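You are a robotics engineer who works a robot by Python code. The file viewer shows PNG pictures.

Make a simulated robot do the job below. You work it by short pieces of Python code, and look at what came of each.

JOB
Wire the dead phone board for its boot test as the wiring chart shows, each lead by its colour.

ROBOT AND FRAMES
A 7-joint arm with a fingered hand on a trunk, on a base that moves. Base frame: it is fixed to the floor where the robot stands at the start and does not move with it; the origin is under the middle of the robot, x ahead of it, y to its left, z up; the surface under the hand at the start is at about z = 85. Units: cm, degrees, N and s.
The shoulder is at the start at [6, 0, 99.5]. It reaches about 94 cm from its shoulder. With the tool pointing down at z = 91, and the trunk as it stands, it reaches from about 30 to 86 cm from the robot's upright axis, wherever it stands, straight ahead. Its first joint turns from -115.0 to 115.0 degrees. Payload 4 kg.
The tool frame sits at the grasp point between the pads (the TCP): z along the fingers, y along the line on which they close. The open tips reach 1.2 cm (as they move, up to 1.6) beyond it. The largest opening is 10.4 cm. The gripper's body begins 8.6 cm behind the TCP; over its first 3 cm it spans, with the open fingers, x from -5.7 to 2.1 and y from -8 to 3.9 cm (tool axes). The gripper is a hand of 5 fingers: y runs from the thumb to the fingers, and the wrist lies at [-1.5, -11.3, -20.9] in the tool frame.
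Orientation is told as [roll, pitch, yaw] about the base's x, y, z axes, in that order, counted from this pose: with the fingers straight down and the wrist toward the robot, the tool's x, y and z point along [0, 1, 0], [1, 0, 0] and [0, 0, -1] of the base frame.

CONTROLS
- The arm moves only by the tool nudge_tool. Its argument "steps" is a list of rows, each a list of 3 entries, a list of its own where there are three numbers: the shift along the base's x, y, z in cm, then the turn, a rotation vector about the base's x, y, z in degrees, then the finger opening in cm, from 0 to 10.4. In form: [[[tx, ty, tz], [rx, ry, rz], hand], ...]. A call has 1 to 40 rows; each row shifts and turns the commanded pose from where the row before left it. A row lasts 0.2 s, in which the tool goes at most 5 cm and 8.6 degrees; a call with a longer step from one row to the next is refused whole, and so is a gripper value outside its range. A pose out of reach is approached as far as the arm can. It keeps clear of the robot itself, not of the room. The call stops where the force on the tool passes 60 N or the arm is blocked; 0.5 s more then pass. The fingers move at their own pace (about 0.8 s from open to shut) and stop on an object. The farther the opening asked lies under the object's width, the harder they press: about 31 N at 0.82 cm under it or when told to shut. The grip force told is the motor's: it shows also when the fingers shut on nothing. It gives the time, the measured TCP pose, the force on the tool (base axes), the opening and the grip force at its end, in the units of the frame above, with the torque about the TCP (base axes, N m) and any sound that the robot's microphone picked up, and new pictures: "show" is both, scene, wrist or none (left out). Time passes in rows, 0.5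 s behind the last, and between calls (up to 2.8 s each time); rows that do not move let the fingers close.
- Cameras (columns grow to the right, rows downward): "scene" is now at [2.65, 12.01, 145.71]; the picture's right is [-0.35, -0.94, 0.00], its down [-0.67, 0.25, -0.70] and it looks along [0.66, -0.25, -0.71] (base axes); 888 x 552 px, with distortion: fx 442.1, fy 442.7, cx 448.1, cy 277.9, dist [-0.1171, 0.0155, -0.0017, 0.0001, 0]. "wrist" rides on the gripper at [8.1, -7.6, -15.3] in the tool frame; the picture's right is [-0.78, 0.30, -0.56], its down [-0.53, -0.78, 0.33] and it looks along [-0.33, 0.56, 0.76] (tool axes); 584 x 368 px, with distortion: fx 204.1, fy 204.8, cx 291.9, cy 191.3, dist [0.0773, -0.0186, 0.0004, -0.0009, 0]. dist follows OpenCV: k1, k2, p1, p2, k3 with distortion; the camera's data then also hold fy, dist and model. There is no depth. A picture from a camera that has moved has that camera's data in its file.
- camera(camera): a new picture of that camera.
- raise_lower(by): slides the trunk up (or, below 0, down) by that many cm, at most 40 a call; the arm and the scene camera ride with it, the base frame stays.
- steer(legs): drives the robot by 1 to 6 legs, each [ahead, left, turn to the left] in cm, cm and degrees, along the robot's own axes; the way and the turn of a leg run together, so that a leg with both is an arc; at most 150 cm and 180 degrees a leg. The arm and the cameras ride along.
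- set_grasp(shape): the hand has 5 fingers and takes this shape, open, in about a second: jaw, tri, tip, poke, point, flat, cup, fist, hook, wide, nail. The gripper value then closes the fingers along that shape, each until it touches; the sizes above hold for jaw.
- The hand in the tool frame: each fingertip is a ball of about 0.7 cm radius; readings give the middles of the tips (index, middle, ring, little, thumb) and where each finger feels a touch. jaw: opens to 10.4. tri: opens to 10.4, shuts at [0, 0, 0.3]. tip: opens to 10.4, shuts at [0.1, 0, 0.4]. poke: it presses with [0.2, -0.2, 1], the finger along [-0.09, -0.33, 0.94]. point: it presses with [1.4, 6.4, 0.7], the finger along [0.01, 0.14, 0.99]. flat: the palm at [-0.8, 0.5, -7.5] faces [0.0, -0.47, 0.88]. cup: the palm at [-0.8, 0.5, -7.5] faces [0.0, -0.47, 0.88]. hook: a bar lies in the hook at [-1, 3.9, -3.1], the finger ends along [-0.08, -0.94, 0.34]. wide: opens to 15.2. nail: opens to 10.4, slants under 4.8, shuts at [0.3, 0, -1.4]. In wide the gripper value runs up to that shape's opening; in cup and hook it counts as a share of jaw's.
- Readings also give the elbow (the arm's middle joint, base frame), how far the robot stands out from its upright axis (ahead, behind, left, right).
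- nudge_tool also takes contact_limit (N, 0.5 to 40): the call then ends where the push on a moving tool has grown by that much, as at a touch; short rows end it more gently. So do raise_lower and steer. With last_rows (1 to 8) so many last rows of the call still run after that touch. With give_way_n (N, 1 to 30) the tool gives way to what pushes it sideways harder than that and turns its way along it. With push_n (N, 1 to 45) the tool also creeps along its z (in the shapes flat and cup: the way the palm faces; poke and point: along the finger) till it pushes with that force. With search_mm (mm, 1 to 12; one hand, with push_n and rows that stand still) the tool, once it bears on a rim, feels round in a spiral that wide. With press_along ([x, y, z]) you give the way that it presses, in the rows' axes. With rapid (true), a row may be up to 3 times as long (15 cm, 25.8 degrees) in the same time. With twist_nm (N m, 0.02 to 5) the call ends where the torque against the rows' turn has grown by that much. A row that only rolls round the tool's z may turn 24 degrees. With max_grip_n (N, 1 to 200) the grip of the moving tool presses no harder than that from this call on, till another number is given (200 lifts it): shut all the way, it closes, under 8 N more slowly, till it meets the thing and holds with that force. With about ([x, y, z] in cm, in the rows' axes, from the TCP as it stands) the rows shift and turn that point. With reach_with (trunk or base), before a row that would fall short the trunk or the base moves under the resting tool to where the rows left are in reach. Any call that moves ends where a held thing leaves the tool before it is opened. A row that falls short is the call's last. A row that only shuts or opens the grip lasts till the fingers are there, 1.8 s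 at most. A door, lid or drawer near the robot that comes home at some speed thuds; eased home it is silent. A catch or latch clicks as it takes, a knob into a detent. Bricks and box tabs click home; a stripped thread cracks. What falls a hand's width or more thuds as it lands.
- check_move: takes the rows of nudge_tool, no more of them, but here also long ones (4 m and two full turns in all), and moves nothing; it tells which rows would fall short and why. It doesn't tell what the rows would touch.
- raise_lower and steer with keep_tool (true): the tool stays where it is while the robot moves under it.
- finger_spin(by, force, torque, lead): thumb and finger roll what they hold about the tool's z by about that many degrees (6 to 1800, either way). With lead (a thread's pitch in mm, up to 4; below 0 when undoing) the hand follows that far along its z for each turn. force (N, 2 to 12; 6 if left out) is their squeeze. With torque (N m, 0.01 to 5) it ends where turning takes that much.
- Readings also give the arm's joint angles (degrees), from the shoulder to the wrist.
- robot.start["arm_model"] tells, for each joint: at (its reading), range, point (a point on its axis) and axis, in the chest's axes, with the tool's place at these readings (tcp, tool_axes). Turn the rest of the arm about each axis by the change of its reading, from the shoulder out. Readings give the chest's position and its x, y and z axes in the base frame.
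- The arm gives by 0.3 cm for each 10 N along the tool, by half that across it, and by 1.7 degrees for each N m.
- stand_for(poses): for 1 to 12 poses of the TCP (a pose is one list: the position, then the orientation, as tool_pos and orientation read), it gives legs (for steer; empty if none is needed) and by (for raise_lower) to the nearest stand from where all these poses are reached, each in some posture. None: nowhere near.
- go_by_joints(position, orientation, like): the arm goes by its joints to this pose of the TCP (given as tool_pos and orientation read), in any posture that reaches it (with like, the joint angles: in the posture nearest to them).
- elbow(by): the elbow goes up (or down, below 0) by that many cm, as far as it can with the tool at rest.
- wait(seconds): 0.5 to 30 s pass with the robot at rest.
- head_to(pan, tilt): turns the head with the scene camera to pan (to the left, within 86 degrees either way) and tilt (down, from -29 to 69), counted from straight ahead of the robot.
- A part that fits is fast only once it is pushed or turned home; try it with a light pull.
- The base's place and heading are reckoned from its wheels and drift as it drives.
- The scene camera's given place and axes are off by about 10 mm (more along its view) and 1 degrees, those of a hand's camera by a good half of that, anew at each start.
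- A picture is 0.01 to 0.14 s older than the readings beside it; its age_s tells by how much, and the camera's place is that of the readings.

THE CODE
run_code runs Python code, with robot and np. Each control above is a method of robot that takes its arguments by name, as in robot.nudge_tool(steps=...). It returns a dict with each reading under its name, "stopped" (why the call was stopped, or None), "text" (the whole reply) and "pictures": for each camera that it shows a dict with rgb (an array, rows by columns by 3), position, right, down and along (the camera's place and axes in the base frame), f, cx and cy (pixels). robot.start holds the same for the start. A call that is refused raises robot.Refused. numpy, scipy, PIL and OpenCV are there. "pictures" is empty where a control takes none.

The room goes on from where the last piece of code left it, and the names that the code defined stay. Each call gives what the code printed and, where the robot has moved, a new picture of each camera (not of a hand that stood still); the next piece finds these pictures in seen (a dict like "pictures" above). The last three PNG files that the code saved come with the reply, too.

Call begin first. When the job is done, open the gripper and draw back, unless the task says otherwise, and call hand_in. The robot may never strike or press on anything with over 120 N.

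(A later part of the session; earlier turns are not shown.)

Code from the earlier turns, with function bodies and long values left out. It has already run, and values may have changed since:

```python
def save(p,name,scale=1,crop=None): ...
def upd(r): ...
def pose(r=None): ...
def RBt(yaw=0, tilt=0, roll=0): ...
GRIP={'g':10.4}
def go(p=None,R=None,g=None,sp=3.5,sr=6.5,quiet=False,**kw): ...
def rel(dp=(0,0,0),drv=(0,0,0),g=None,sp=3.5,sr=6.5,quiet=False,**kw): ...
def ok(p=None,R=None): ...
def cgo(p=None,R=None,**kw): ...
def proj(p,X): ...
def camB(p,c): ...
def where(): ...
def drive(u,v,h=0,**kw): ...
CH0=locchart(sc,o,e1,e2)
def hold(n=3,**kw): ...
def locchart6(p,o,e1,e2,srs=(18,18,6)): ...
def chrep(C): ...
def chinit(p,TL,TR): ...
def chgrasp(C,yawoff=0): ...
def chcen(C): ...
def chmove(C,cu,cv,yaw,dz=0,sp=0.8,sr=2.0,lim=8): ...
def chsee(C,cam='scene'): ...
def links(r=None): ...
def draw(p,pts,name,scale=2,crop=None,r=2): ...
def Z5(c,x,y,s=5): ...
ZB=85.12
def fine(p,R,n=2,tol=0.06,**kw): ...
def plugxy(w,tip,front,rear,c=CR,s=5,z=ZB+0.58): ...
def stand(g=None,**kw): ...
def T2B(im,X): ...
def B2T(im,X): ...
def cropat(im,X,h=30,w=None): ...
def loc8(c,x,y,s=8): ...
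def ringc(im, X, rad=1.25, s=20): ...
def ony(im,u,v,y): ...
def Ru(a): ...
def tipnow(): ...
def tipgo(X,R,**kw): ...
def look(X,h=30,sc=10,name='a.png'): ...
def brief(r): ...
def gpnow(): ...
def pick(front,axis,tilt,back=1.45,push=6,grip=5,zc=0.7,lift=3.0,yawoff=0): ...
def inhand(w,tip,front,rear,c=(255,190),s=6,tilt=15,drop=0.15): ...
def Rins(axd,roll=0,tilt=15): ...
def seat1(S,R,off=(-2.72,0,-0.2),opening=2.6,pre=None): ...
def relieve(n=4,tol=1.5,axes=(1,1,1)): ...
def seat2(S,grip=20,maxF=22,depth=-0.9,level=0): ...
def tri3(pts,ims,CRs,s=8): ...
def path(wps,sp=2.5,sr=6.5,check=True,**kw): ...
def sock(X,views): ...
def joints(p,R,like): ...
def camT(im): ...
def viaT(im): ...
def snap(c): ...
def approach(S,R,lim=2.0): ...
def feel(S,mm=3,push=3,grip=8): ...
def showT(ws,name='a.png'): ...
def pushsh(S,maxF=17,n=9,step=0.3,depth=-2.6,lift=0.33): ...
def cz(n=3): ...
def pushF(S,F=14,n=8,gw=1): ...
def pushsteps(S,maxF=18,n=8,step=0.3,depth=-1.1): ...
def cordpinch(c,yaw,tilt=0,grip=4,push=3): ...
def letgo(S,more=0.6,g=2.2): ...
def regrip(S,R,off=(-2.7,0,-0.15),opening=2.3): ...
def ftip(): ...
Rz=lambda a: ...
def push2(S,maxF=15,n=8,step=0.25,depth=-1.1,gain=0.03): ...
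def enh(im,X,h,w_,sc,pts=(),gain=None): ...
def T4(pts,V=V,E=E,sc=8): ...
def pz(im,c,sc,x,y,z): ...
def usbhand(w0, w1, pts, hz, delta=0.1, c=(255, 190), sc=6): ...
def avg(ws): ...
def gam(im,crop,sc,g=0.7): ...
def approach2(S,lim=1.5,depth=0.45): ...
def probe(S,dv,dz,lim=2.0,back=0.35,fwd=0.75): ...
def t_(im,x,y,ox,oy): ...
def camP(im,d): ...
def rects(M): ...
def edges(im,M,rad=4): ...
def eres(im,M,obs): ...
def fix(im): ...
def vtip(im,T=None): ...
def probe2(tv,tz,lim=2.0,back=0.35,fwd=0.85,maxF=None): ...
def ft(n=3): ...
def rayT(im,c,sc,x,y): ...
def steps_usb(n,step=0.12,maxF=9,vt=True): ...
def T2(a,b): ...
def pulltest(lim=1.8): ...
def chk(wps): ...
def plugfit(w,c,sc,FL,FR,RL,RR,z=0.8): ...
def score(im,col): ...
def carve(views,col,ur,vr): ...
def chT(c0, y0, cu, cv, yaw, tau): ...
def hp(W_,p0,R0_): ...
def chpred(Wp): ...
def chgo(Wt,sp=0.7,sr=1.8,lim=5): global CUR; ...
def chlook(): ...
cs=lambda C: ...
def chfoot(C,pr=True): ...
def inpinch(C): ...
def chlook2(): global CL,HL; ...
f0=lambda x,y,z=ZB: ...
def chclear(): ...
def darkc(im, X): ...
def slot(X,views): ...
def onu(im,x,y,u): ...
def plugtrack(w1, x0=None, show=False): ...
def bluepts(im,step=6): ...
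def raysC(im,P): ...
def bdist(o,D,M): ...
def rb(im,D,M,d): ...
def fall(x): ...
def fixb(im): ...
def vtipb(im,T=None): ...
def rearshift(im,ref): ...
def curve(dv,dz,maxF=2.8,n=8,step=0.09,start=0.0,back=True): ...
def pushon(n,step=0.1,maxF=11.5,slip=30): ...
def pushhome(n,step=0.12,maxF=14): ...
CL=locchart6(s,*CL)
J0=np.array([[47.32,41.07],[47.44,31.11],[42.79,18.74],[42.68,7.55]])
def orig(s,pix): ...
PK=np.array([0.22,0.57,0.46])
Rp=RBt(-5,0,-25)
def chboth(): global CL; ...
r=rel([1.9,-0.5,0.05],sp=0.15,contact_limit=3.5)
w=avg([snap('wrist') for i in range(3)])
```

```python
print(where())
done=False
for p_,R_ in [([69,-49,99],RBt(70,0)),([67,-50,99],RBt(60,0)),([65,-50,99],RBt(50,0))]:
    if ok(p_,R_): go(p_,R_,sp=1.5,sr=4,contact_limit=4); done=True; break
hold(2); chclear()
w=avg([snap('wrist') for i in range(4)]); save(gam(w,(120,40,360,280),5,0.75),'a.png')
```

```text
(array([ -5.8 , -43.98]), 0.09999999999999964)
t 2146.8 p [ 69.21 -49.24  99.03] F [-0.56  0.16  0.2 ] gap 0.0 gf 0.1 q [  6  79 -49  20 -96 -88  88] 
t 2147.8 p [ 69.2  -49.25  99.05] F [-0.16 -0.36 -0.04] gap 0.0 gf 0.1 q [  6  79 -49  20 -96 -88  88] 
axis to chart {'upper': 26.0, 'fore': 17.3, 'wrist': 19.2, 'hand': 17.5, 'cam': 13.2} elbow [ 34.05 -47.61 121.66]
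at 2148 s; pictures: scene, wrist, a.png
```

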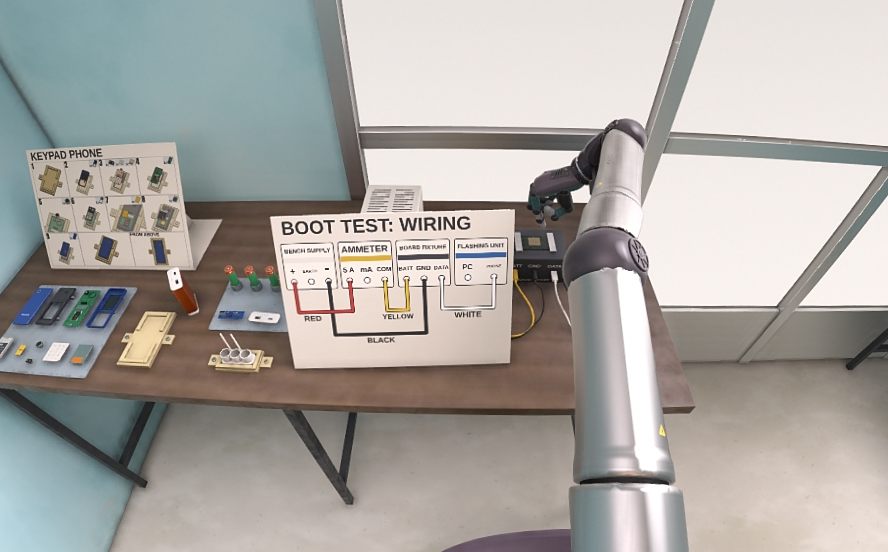

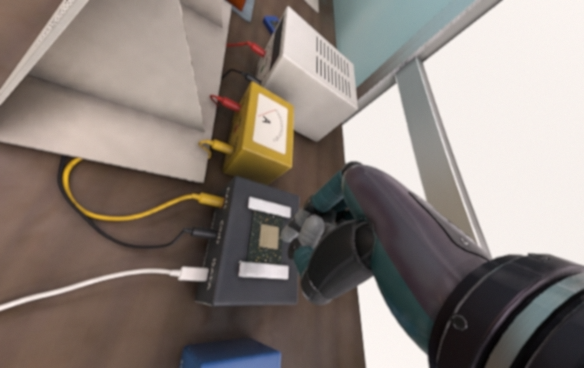

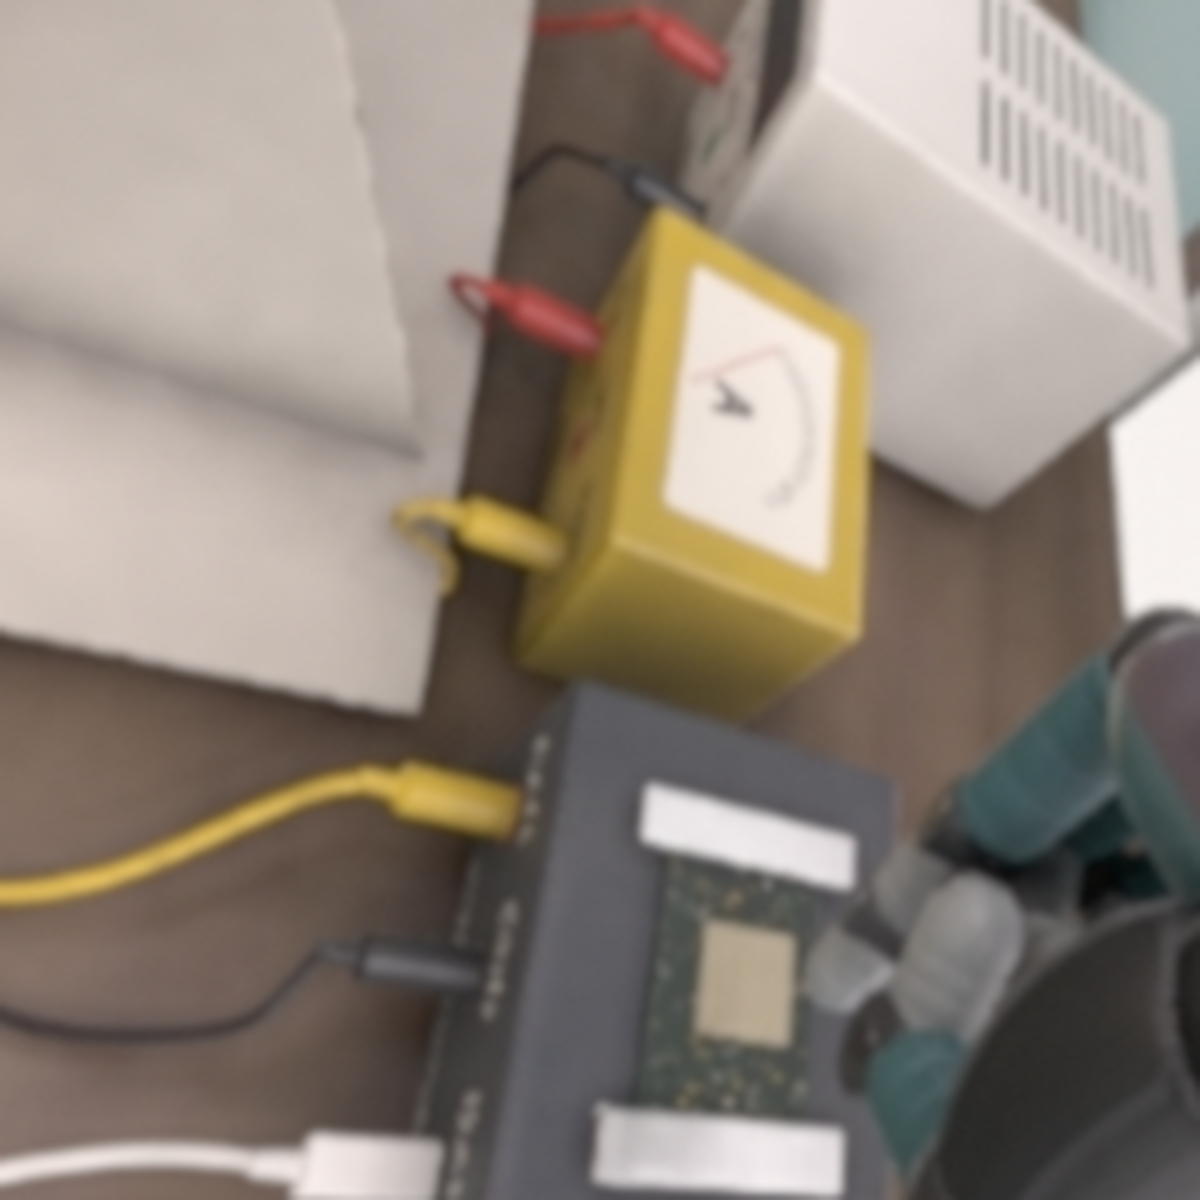

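```python
cgo([60,-58,101],RBt(60,0),sp=2,sr=5,quiet=True)
cgo([44,-62,104],RBt(30,0),sp=2.5,sr=5,quiet=True); chclear()
upd(robot.set_grasp(shape='jaw')); r=upd(robot.nudge_tool(steps=stand(8)*4,max_grip_n=200)); brief(r)
drive(-24,-42)
cgo([12,-78,106],RBt(0,0),sp=3); chclear()
upd(robot.head_to(pan=12,tilt=40)); r=upd(robot.wait(seconds=5))
s=avg([snap('scene') for i in range(3)]); save(s,'a.png',1.8)
CL=locchart6(s,*CL); d=chfoot(CL)
```

```text
axis to chart {'upper': 43.2, 'fore': 36.4, 'wrist': 32.9, 'hand': 22.6, 'cam': 30.4} elbow [ 24.13 -39.18 139.79]
t 2154.7 p [ 44.   -61.79 103.99] F [-0.07 -0.1   0.05] gap 8.05 gf 0.1 q [-11  45 -66 101 -97 -76  67] 
base (array([-24.76, -41.85]), -0.3000000000000007) None
t 2159.6 p [ 12.07 -77.85 105.99] F [-0.36  0.94  0.5 ] gap 8.05 gf 0.0 q [ 12  45 -72 102 -96 -79  70] 
axis to chart {'upper': 58.8, 'fore': 58.8, 'wrist': 64.0, 'hand': 52.5, 'cam': 58.7} elbow [  5.85 -47.34 139.76]
n 168 rms 0.16399779782004342
FL [42.89  1.3  85.4 ]  FR [ 43.54 -40.69  85.52]  RL [61.87  1.6  86.12]  RR [ 62.52 -40.4   86.24]  com [ 51.11 -19.55  93.66]  cen [ 52.6  -19.55  85.81]  up [-0.04  0.    1.  ]  yaw 0.9
clear at {(33.5, -75): np.float64(0.1), (40, -75): np.float64(0.3), (34, -55): np.float64(0.1), (41, -45): np.float64(0.3), (46, -53): np.float64(0.5), (47.4, -39): np.float64(0.5), (54, -49): np.float64(0.8), (56.5, -50.6): np.float64(0.9)}
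at 2166 s; pictures: scene, wrist, a.png
```

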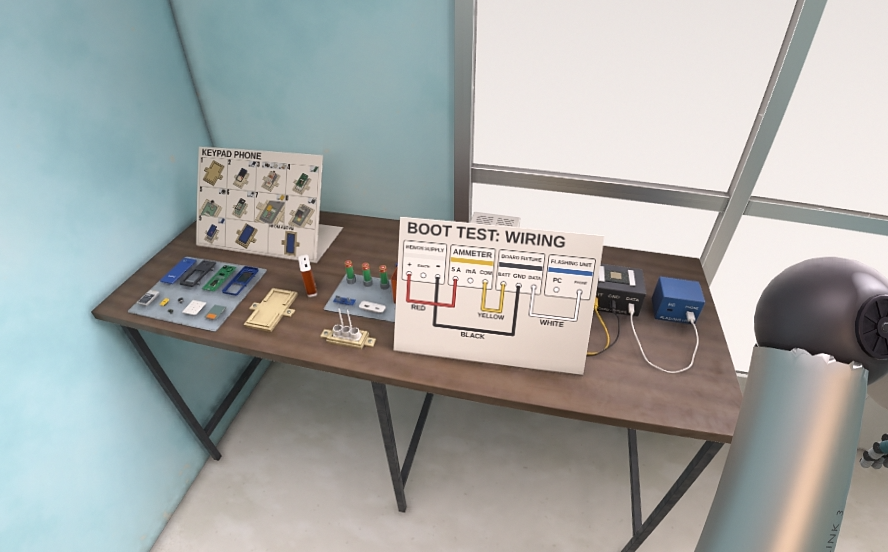

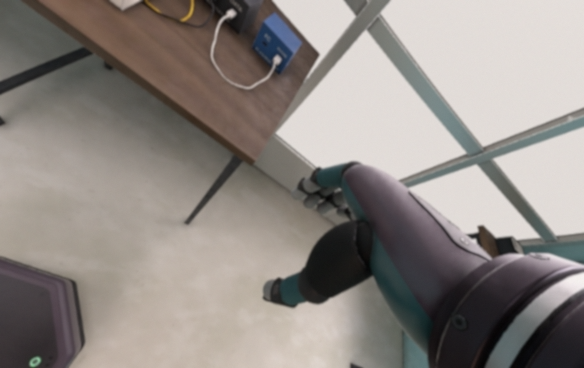

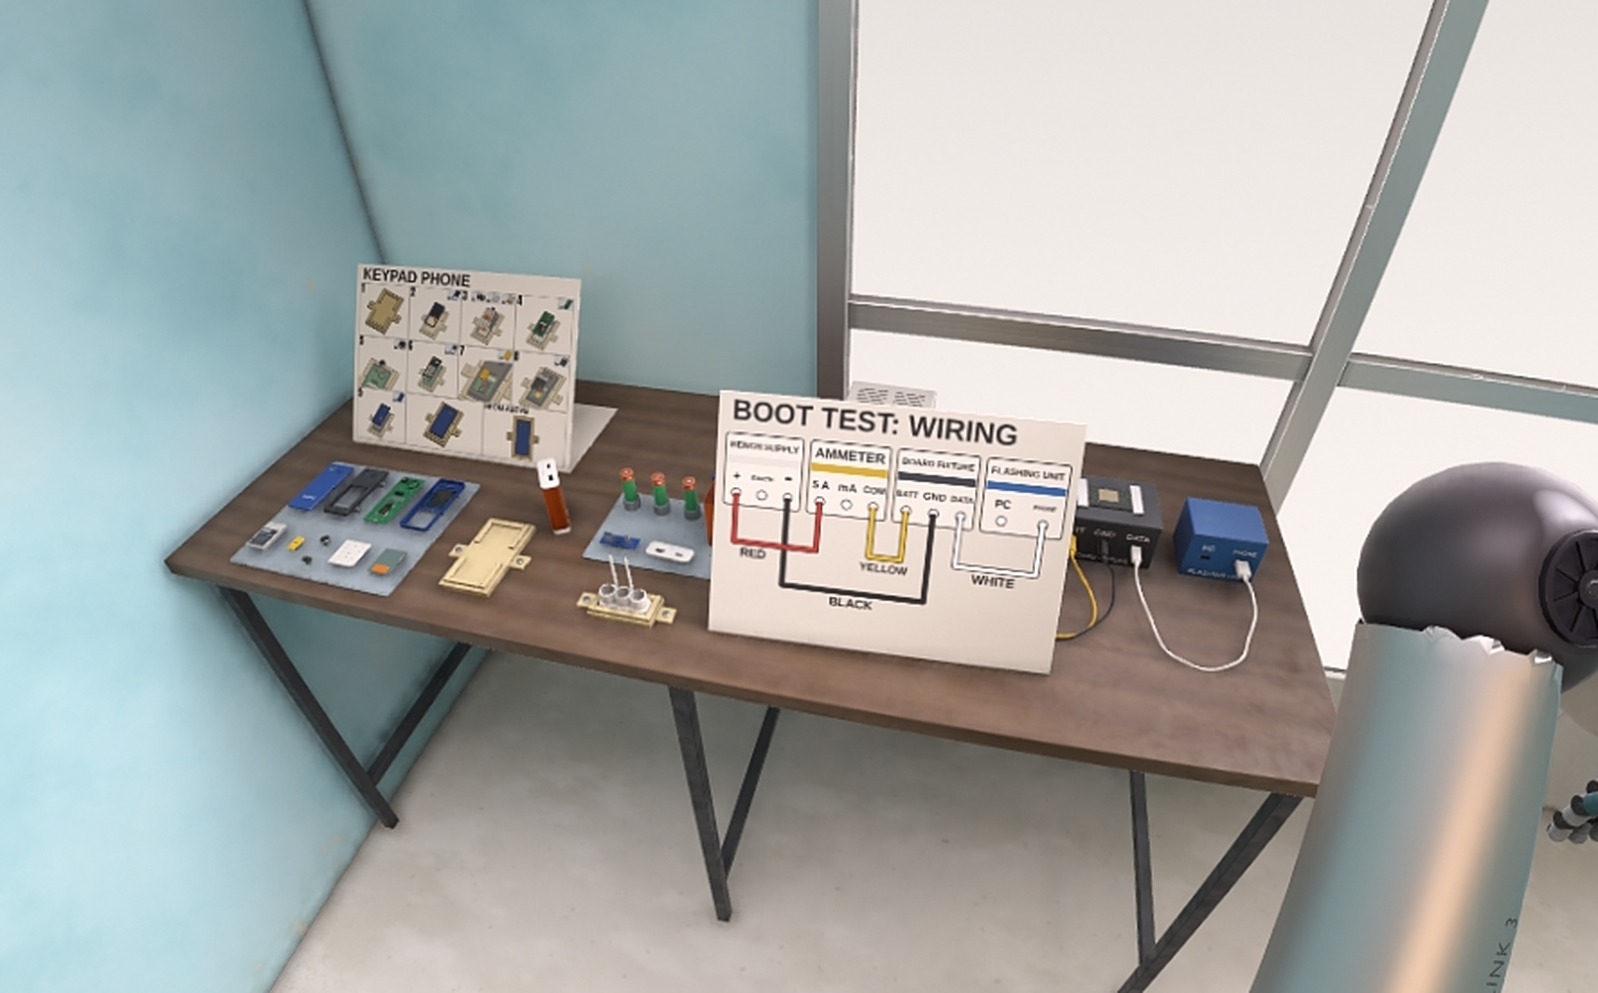

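```python
def offs(s,pix):
    Jn=np.array([pz(s,(0,0),1.8,x,y,ZB+.6)[:2] for x,y in pix]); print(Jn-J0)
    a=J0-J0.mean(0); b=Jn-Jn.mean(0); th=np.degrees(np.arctan2((a[:,0]*b[:,1]-a[:,1]*b[:,0]).sum(),(a*b).sum())); Rm=Rz(th)
    tf=lambda X: Rm@(X-np.r_[J0.mean(0),0])+np.r_[Jn.mean(0),0]
    d0=chfoot(CH0,False); d1=chfoot(CL,False); P0_=dict(d0,TL=CH0[0],TR=CH0[0]+42*CH0[1]); P1_=dict(d1,TL=CL[0],TR=CL[0]+42*CL[1])
    for k in('FL','FR','RL','RR','TL','TR','cen','com'): dd=P1_[k]-tf(P0_[k]); print(k,dd,round(np.linalg.norm(dd),1))
offs(s,[(457,553),(521,562),(586,602),(667,614)])
```

```text
[[ 1.79 -0.3 ]
 [ 1.88 -0.43]
 [ 1.29 -0.17]
 [ 1.54 -0.17]]
FL [-3.54  1.49  0.04] 3.8
FR [-1.78  1.48  0.22] 2.3
RL [-3.55  2.24  0.81] 4.3
RR [-1.79  2.23  0.98] 3.0
TL [-4.61  2.05  0.62] 5.1
TR [-2.85  2.05  0.8 ] 3.6
cen [-2.66  1.86  0.51] 3.3
com [-2.98  1.8   0.45] 3.5
at 2166 s; pictures: none, as the robot has not moved
```

```python
cgo([20,-52,100],RBt(-5,0,-15),sp=3,quiet=True); chclear()
upd(robot.set_grasp(shape='poke')); GRIP['g']=0.0
drive(-15,-2)
print(pose()[0]); chclear()
upd(robot.head_to(pan=-10,tilt=48))
s=snap('scene'); chboth(); save(s,'a.png',1.8)
```

```text
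axis to chart {'upper': 66.7, 'fore': 51.7, 'wrist': 45.1, 'hand': 29.9, 'cam': 43.0} elbow [ -2.03 -28.62 143.04]
base (array([-14.39,  -1.83]), -0.40000000000000036) None
[ 29.79 -12.5   99.96]
axis to chart {'upper': 58.0, 'fore': 41.0, 'wrist': 34.1, 'hand': 18.3, 'cam': 33.4} elbow [  8.27  10.83 143.04]
n 97 rms 0.09218371858340894
scene {'FL': [43.2, 0.4, 85.1], 'FR': [43.7, -41.6, 85.3], 'RL': [62.2, 0.6, 85.7], 'RR': [62.7, -41.4, 85.8], 'cen': [52.8, -20.5, 85.5]}
n 126 rms 0.08971706239583842
wrist {'FL': [42.8, 0.6, 85.5], 'FR': [43.7, -41.4, 85.4], 'RL': [61.8, 1.0, 86.2], 'RR': [62.6, -41.0, 86.1], 'cen': [52.6, -20.2, 85.8]}
at 2174 s; pictures: scene, wrist, a.png
```

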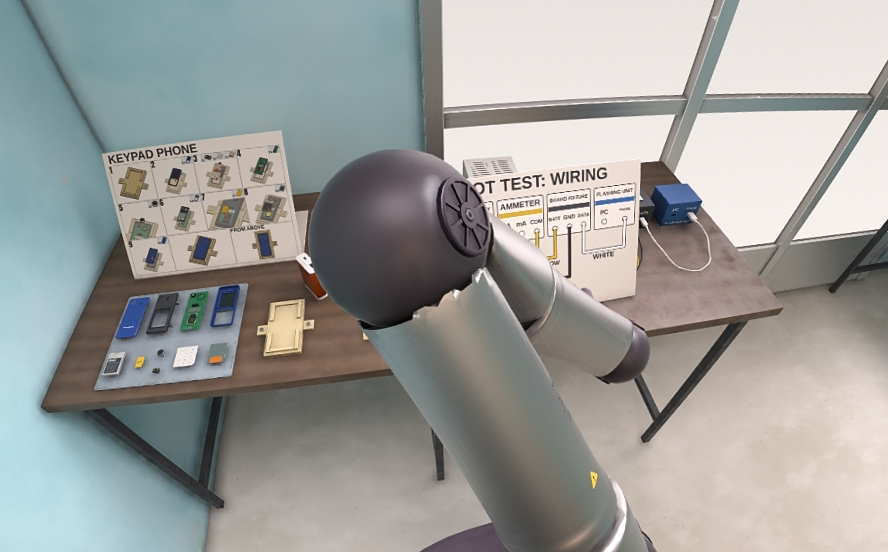

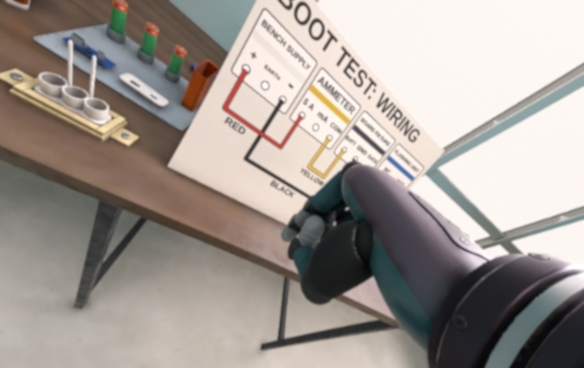

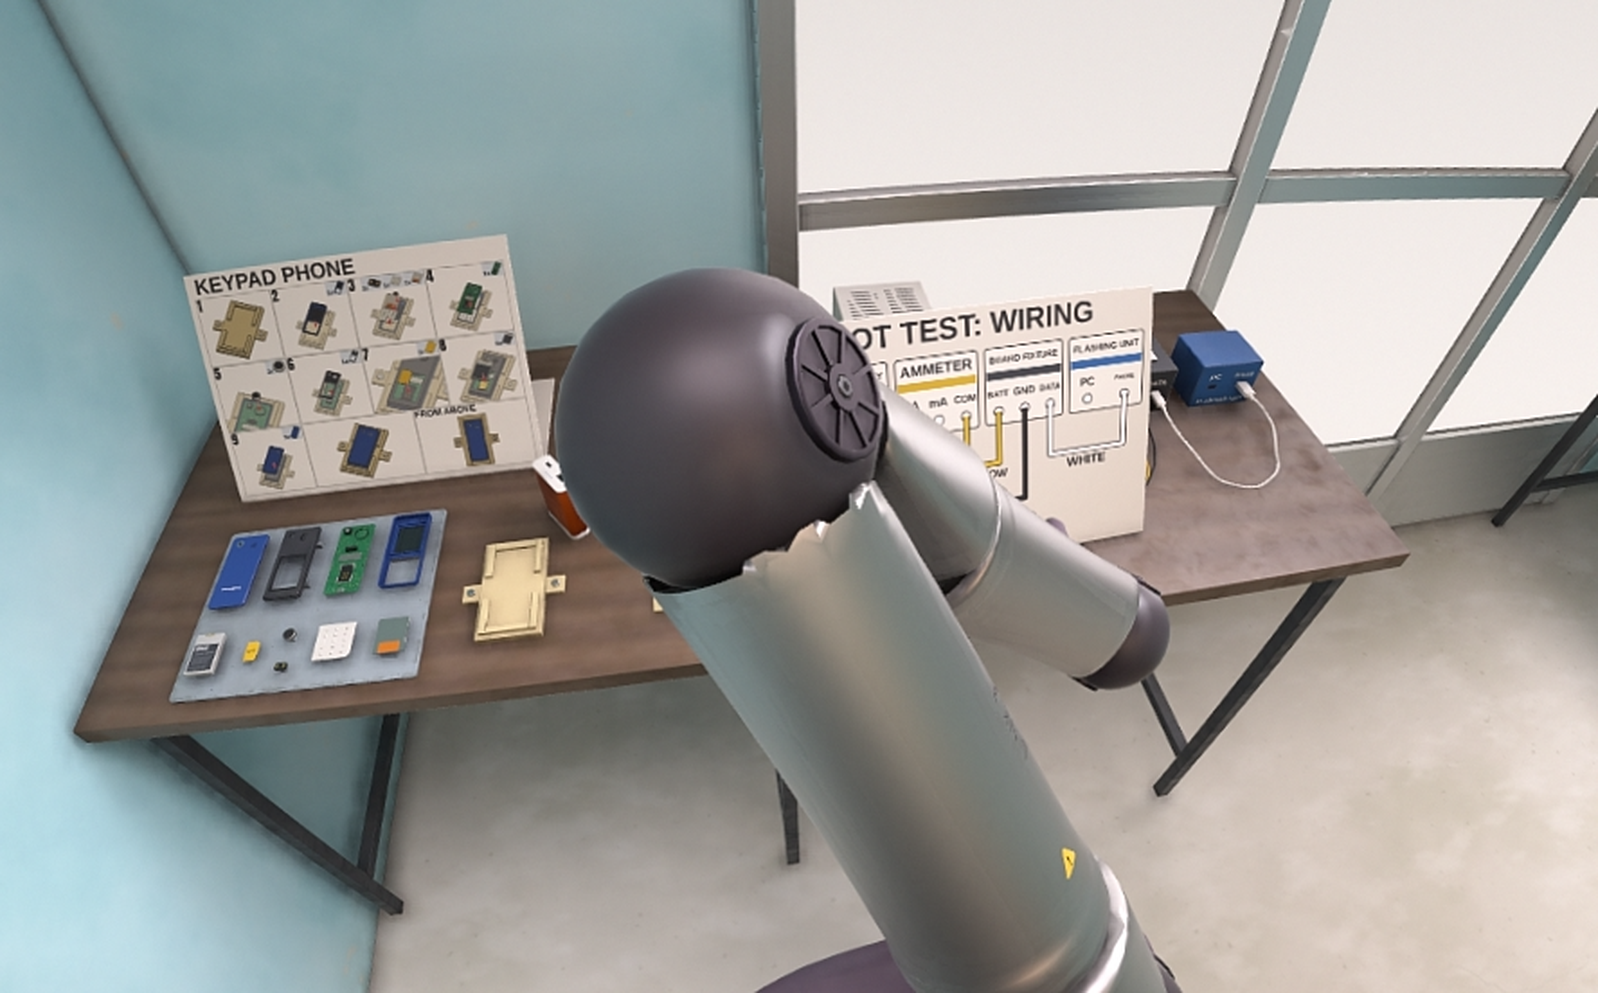

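```python
o,e1,e2=CL; pushpt=o+11*e1+27.0*e2
nb=np.cross(e2,e1); nb*=-np.sign(nb[2]); ball=pushpt-nb*0.7; Rp=RBt(-8,0,-28)
cgo(ball+[-5,0,4]-Rp@PK,Rp,sp=2,sr=4,quiet=True); chclear()
go(ball+[-1.3,0,0]-Rp@PK,Rp,sp=0.8,contact_limit=3); chclear()
r=rel([1.4,0,0],sp=0.25,contact_limit=4)
r=rel([1.8,-0.7,0.05],sp=0.15,contact_limit=5); print(r['fingertips'][0],ft(1)[0]); chboth()
```

```text
axis to chart {'upper': 45.6, 'fore': 31.4, 'wrist': 24.5, 'hand': 7.7, 'cam': 23.4} elbow [ 18.15  14.24 131.08]
t 2179.0 p [ 41.61 -10.75  88.5 ] F [-0.68 -0.18  0.5 ] gap 0.0 gf 0.1 q [-30  70 -46 122  -5 -64  47] 
axis to chart {'upper': 42.1, 'fore': 26.5, 'wrist': 19.6, 'hand': 3.0, 'cam': 18.6} elbow [ 20.22  14.09 127.23]
t 2180.6 p [ 42.98 -10.71  88.37] F [ 0.29  0.08 -0.2 ] gap 0.0 gf 0.1 q [-30  70 -46 120  -5 -62  47] 
t 2183.5 p [ 44.73 -11.45  88.36] F [-3.27  1.4   1.5 ] gap 0.0 gf 0.1 q [-28  70 -46 117  -7 -60  48]  touch: [[0.43, 0.38, 1.14], -, -, -, -]
[0.19, -0.02, 0.37] [-2.66  1.11  1.95]
n 160 rms 0.12472977723932434
scene {'FL': [45.4, 1.3, 85.4], 'FR': [42.5, -40.6, 85.5], 'RL': [64.4, 0.0, 86.0], 'RR': [61.5, -41.9, 86.1], 'cen': [53.4, -20.3, 85.8]}
n 103 rms 0.11108773048845157
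wrist {'FL': [45.5, 1.4, 85.4], 'FR': [42.7, -40.5, 85.6], 'RL': [64.4, 0.1, 86.1], 'RR': [61.6, -41.8, 86.3], 'cen': [53.4, -20.2, 85.8]}
at 2184 s; pictures: scene, wrist
```

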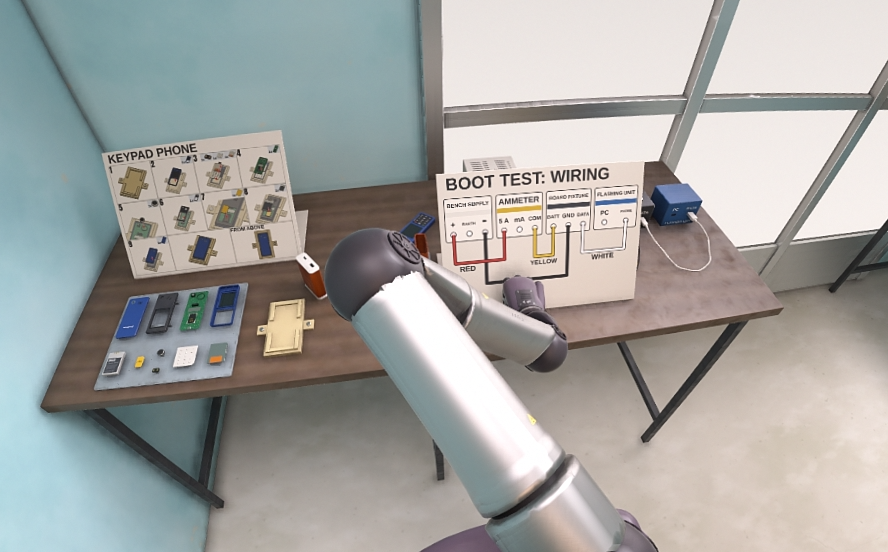

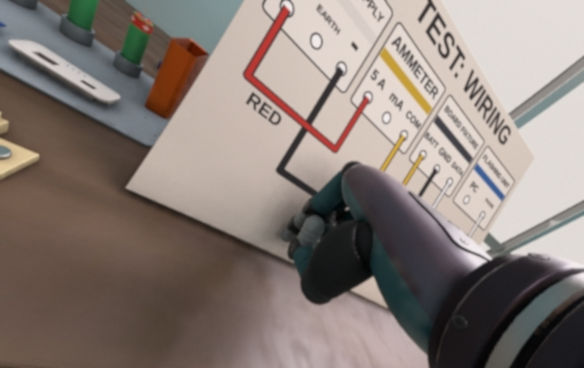

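```python
rel([-3.5,0,0.8],sp=0.7,contact_limit=4,quiet=True)
o,e1,e2=CL; pushpt=o+27*e1+27.0*e2
nb=np.cross(e2,e1); nb*=-np.sign(nb[2]); ball=pushpt-nb*0.7
cgo(ball+[-3.5,0,0.8]-Rp@PK,Rp,sp=1.5,sr=4,quiet=True,contact_limit=4); chclear()
go(ball+[-0.3,0,0]-Rp@PK,Rp,sp=0.4,contact_limit=3)
r=rel([1.7,-0.4,0.05],sp=0.15,contact_limit=5.5); print(r['fingertips'][0],ft(1)[0]); chboth()
```

```text
axis to chart {'upper': 36.2, 'fore': 28.6, 'wrist': 21.6, 'hand': 4.8, 'cam': 21.3} elbow [ 25.09   1.88 124.69]
t 2194.6 p [ 43.   -25.53  88.53] F [0.44 1.05 0.4 ] gap 0.0 gf 0.0 q [ -9  75 -52 109 -22 -71  54] 
t 2197.6 p [ 44.76 -25.92  88.51] F [-2.27 -0.4   0.6 ] gap 0.0 gf 0.1 q [ -8  75 -52 106 -22 -69  55]  touch: [[0.44, 0.33, 1.17], -, -, -, -]
[0.24, -0.02, 0.32] [-1.66  0.54  0.6 ]
n 105 rms 0.10016927537806357
scene {'FL': [45.5, 1.4, 85.3], 'FR': [43.6, -40.6, 85.3], 'RL': [64.4, 0.5, 86.0], 'RR': [62.6, -41.4, 86.0], 'cen': [53.9, -20.0, 85.6]}
n 61 rms 0.33545360244253325
wrist {'FL': [45.3, 1.4, 85.2], 'FR': [43.8, -40.6, 85.4], 'RL': [64.3, 0.7, 86.2], 'RR': [62.8, -41.3, 86.4], 'cen': [54.0, -19.9, 85.8]}
at 2199 s; pictures: scene, wrist
```

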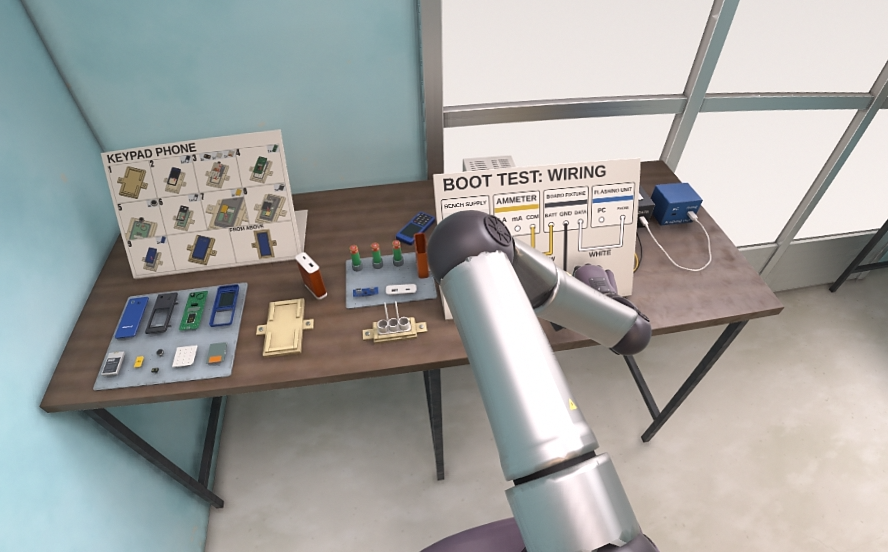

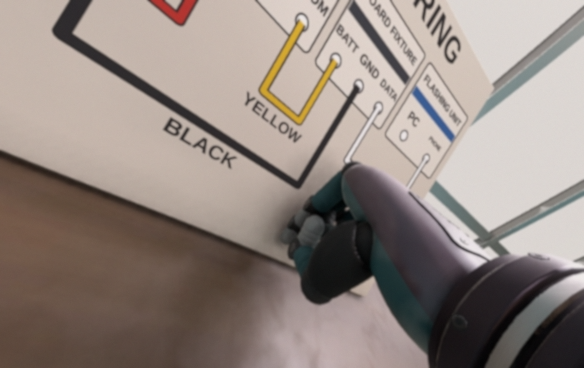

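```python
rel([-5,0,2],sp=0.8,contact_limit=4,quiet=True)
cgo([31,-27,100],RBt(0,0,-15),sp=2.5,quiet=True); chclear()
drive(-14,-30)
print(pose()[0]); CLs=chclear()
drive(-4,-48,keep_tool=True); print(pose()[0])
upd(robot.head_to(pan=0,tilt=48)); chboth()
cgo([44,-60,99],RBt(20,0),sp=2.5,quiet=True); chclear()
cgo([60,-58,99],RBt(60,0),sp=2.5,sr=5,quiet=True); chclear()
w1=avg([snap('wrist') for i in range(3)])
cgo([68,-50,99],RBt(70,0),sp=1.5,sr=4,quiet=True,contact_limit=4); hold(2); chclear()
w=avg([snap('wrist') for i in range(4)]); save(gam(w,(120,20,380,300),4,0.75),'a.png'); save(gam(w1,(60,0,400,368),3,0.8),'b.png')
```

```text
axis to chart {'upper': 42.9, 'fore': 40.9, 'wrist': 34.0, 'hand': 18.4, 'cam': 34.7} elbow [ 21.76   2.28 132.58]
base (array([-13.96, -29.88]), 0.0) None
[ 31.36 -54.47 100.01]
axis to chart {'upper': 41.5, 'fore': 40.4, 'wrist': 36.4, 'hand': 22.2, 'cam': 33.9} elbow [ 22.11 -25.26 132.63]
base (array([ -5.5 , -44.78]), -0.09999999999999964) None
[ 31.47 -54.26 100.07]
n 62 rms 0.18292873655044906
scene {'FL': [45.4, 1.9, 85.5], 'FR': [43.4, -40.0, 85.5], 'RL': [64.3, 1.0, 86.6], 'RR': [62.4, -40.9, 86.5], 'cen': [53.8, -19.5, 86.0]}
n 14 rms 0.08476946135585944
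wrist {'FL': [45.6, 1.9, 85.0], 'FR': [44.2, -40.1, 85.0], 'RL': [64.5, 1.3, 86.5], 'RR': [63.1, -40.7, 86.5], 'cen': [54.3, -19.4, 85.7]}
axis to chart {'upper': 34.6, 'fore': 30.1, 'wrist': 29.3, 'hand': 20.4, 'cam': 25.5} elbow [ 28.61 -32.85 132.05]
axis to chart {'upper': 27.1, 'fore': 21.9, 'wrist': 24.4, 'hand': 19.6, 'cam': 21.4} elbow [ 33.56 -42.06 126.39]
t 2220.7 p [ 68.28 -50.09  99.13] F [-0.16 -0.1  -0.02] gap 0.0 gf 0.0 q [  0  78 -63  32 -82 -92  82] 
axis to chart {'upper': 24.4, 'fore': 16.5, 'wrist': 19.7, 'hand': 17.9, 'cam': 14.0} elbow [ 34.85 -44.98 122.25]
at 2221 s; pictures: scene, wrist, a.png, b.png
```

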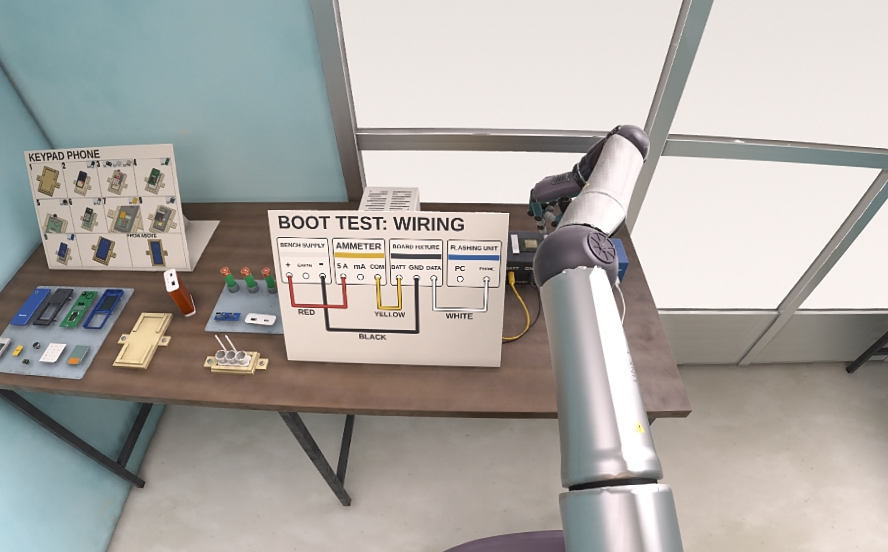

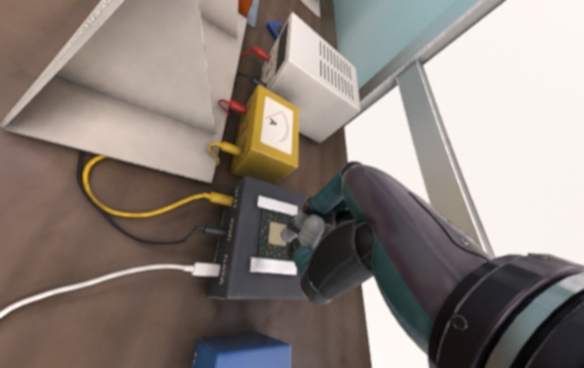

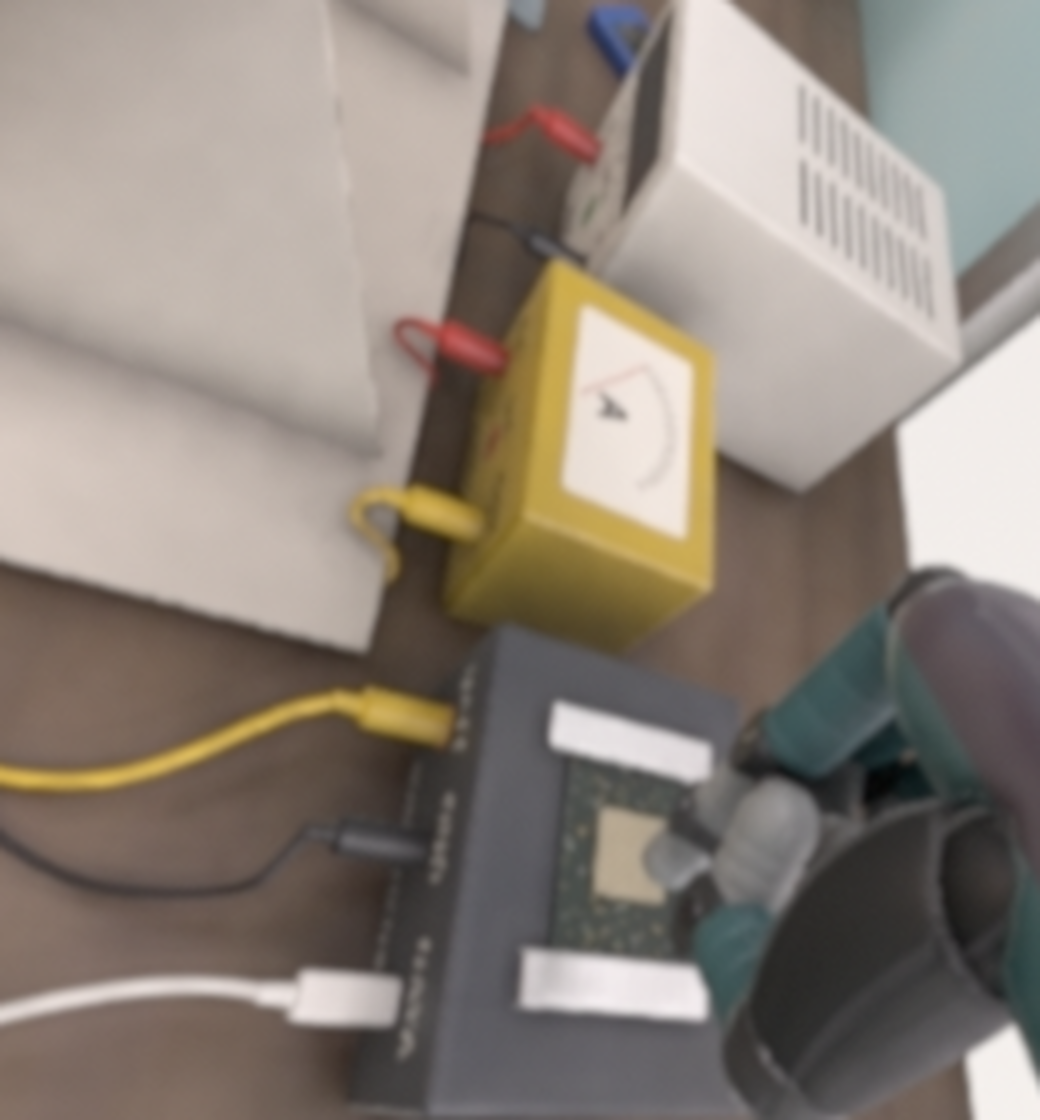

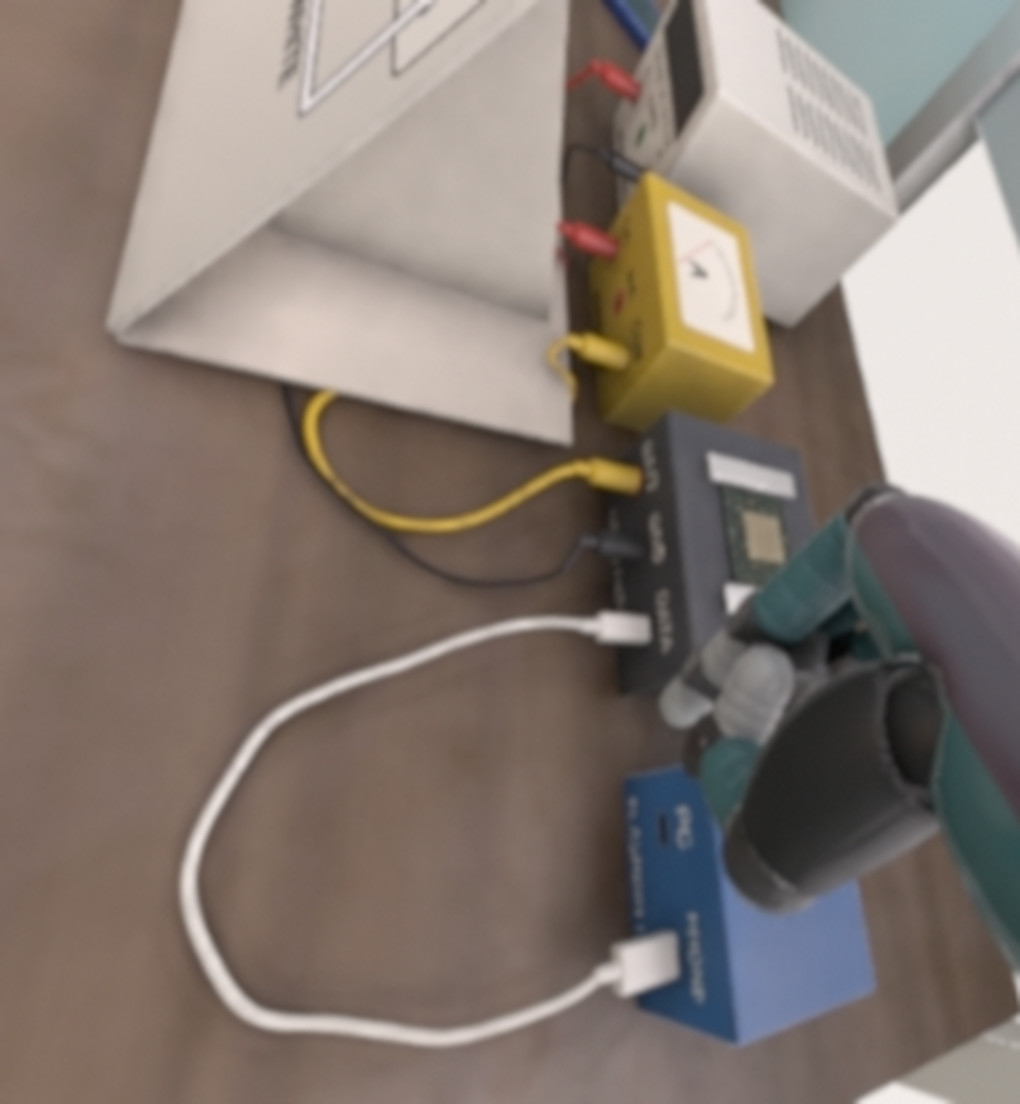

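```python
cgo([60,-58,101],RBt(60,0),sp=2,sr=5,quiet=True)
cgo([44,-62,104],RBt(30,0),sp=2.5,sr=5,quiet=True); chclear()
upd(robot.set_grasp(shape='jaw')); r=upd(robot.nudge_tool(steps=stand(8)*4)); brief(r)
drive(-24.5,-42)
cgo([12,-78,106],RBt(0,0),sp=3); chclear()
upd(robot.head_to(pan=12,tilt=40)); r=upd(robot.wait(seconds=5))
s_old=s; s=avg([snap('scene') for i in range(3)]); save(s,'a.png',1.8)
CL=locchart6(s,*CL); d=chfoot(CL)
print([np.round((proj(s,np.r_[j+[1.6,-0.3],ZB+.6])[0]+.5)*1.8) for j in J0])
```

```text
axis to chart {'upper': 35.8, 'fore': 32.5, 'wrist': 32.5, 'hand': 22.7, 'cam': 30.1} elbow [ 28.36 -35.47 133.95]
t 2226.9 p [ 43.93 -61.74 104.2 ] F [-0.17 -0.03  0.09] gap 8.13 gf 0.1 q [-19  57 -82 104 -86 -90  66] 
base (array([-24.59, -42.89]), -0.1999999999999993) None
t 2231.4 p [ 12.15 -78.   106.15] F [ 0.32 -0.02 -0.3 ] gap 8.13 gf 0.1 q [  8  57 -84 103 -86 -90  70] 
axis to chart {'upper': 51.6, 'fore': 51.6, 'wrist': 63.8, 'hand': 52.9, 'cam': 58.7} elbow [ 10.33 -46.65 134.21]
n 168 rms 0.16620702242642374
FL [45.54  1.74 85.39]  FR [ 43.52 -40.21  85.47]  RL [64.5   0.83 86.29]  RR [ 62.47 -41.12  86.37]  com [ 52.34 -19.59  93.71]  cen [ 53.91 -19.69  85.88]  up [-0.05  0.    1.  ]  yaw -2.8
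clear at {(33.5, -75): np.float64(0.0), (40, -75): np.float64(0.3), (34, -55): np.float64(-0.0), (41, -45): np.float64(0.3), (46, -53): np.float64(0.5), (47.4, -39): np.float64(0.5), (54, -49): np.float64(0.9), (56.5, -50.6): np.float64(1.0)}
[array([455., 553.]), array([518., 562.]), array([586., 600.]), array([665., 613.])]
at 2238 s; pictures: scene, wrist, a.png
```

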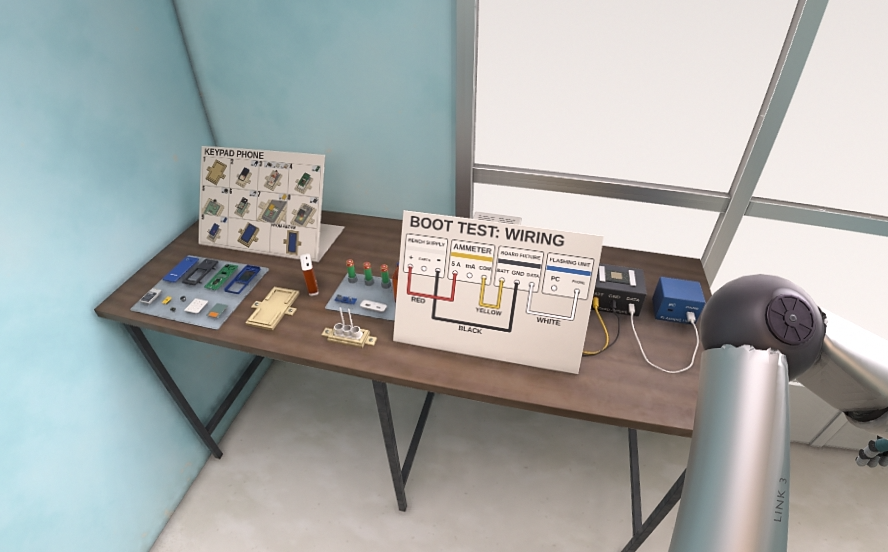

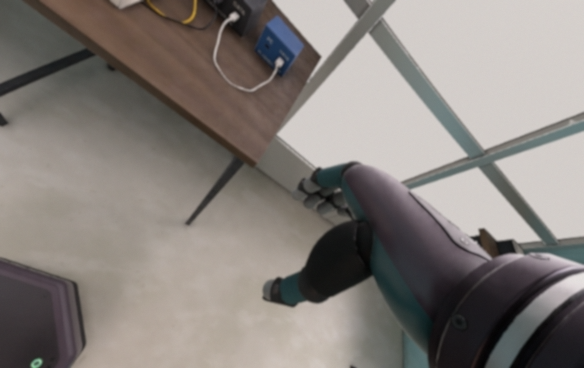

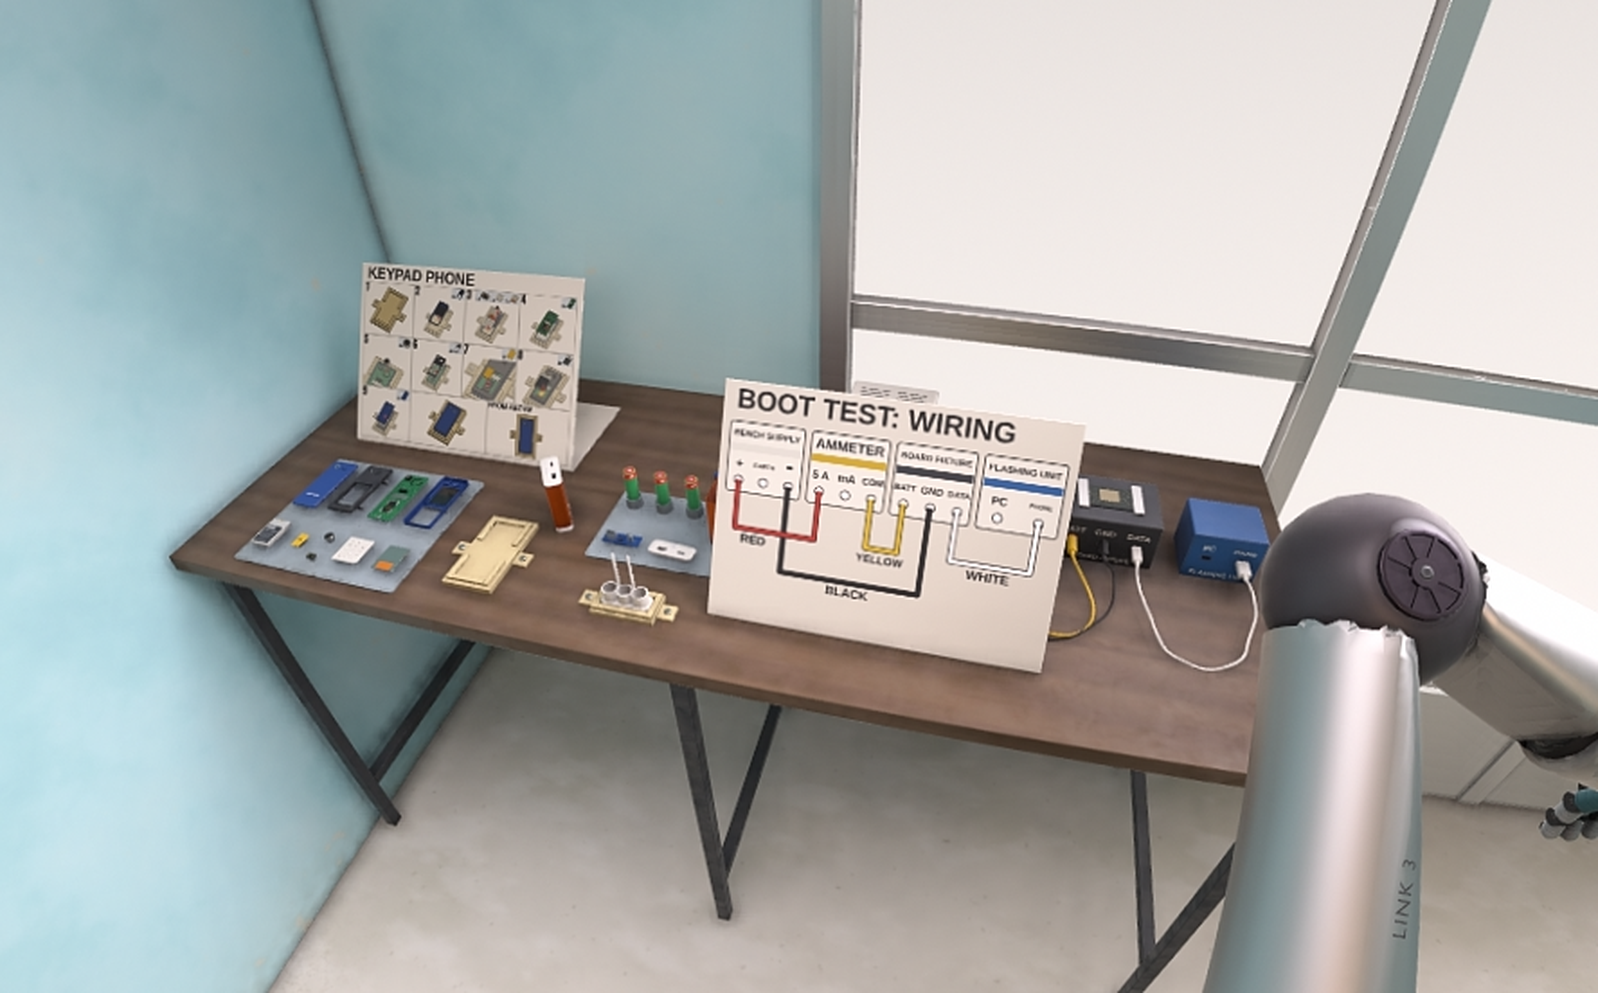

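```python
offs(s,[(461,550),(524,559),(589,599),(669,611)])
```

```text
[[ 2.3  -0.97]
 [ 2.36 -1.  ]
 [ 1.72 -0.81]
 [ 1.95 -0.73]]
FL [-1.26  2.54  0.03] 2.8
FR [-2.06  2.57  0.17] 3.3
RL [-1.3   2.14  0.98] 2.7
RR [-2.09  2.17  1.12] 3.2
TL [-2.6   2.25  0.75] 3.5
TR [-3.4   2.29  0.89] 4.2
cen [-1.68  2.36  0.57] 2.9
com [-2.07  2.39  0.5 ] 3.2
at 2238 s; pictures: none, as the robot has not moved
```

Request:
hand_in()

```text
Handed in.
```

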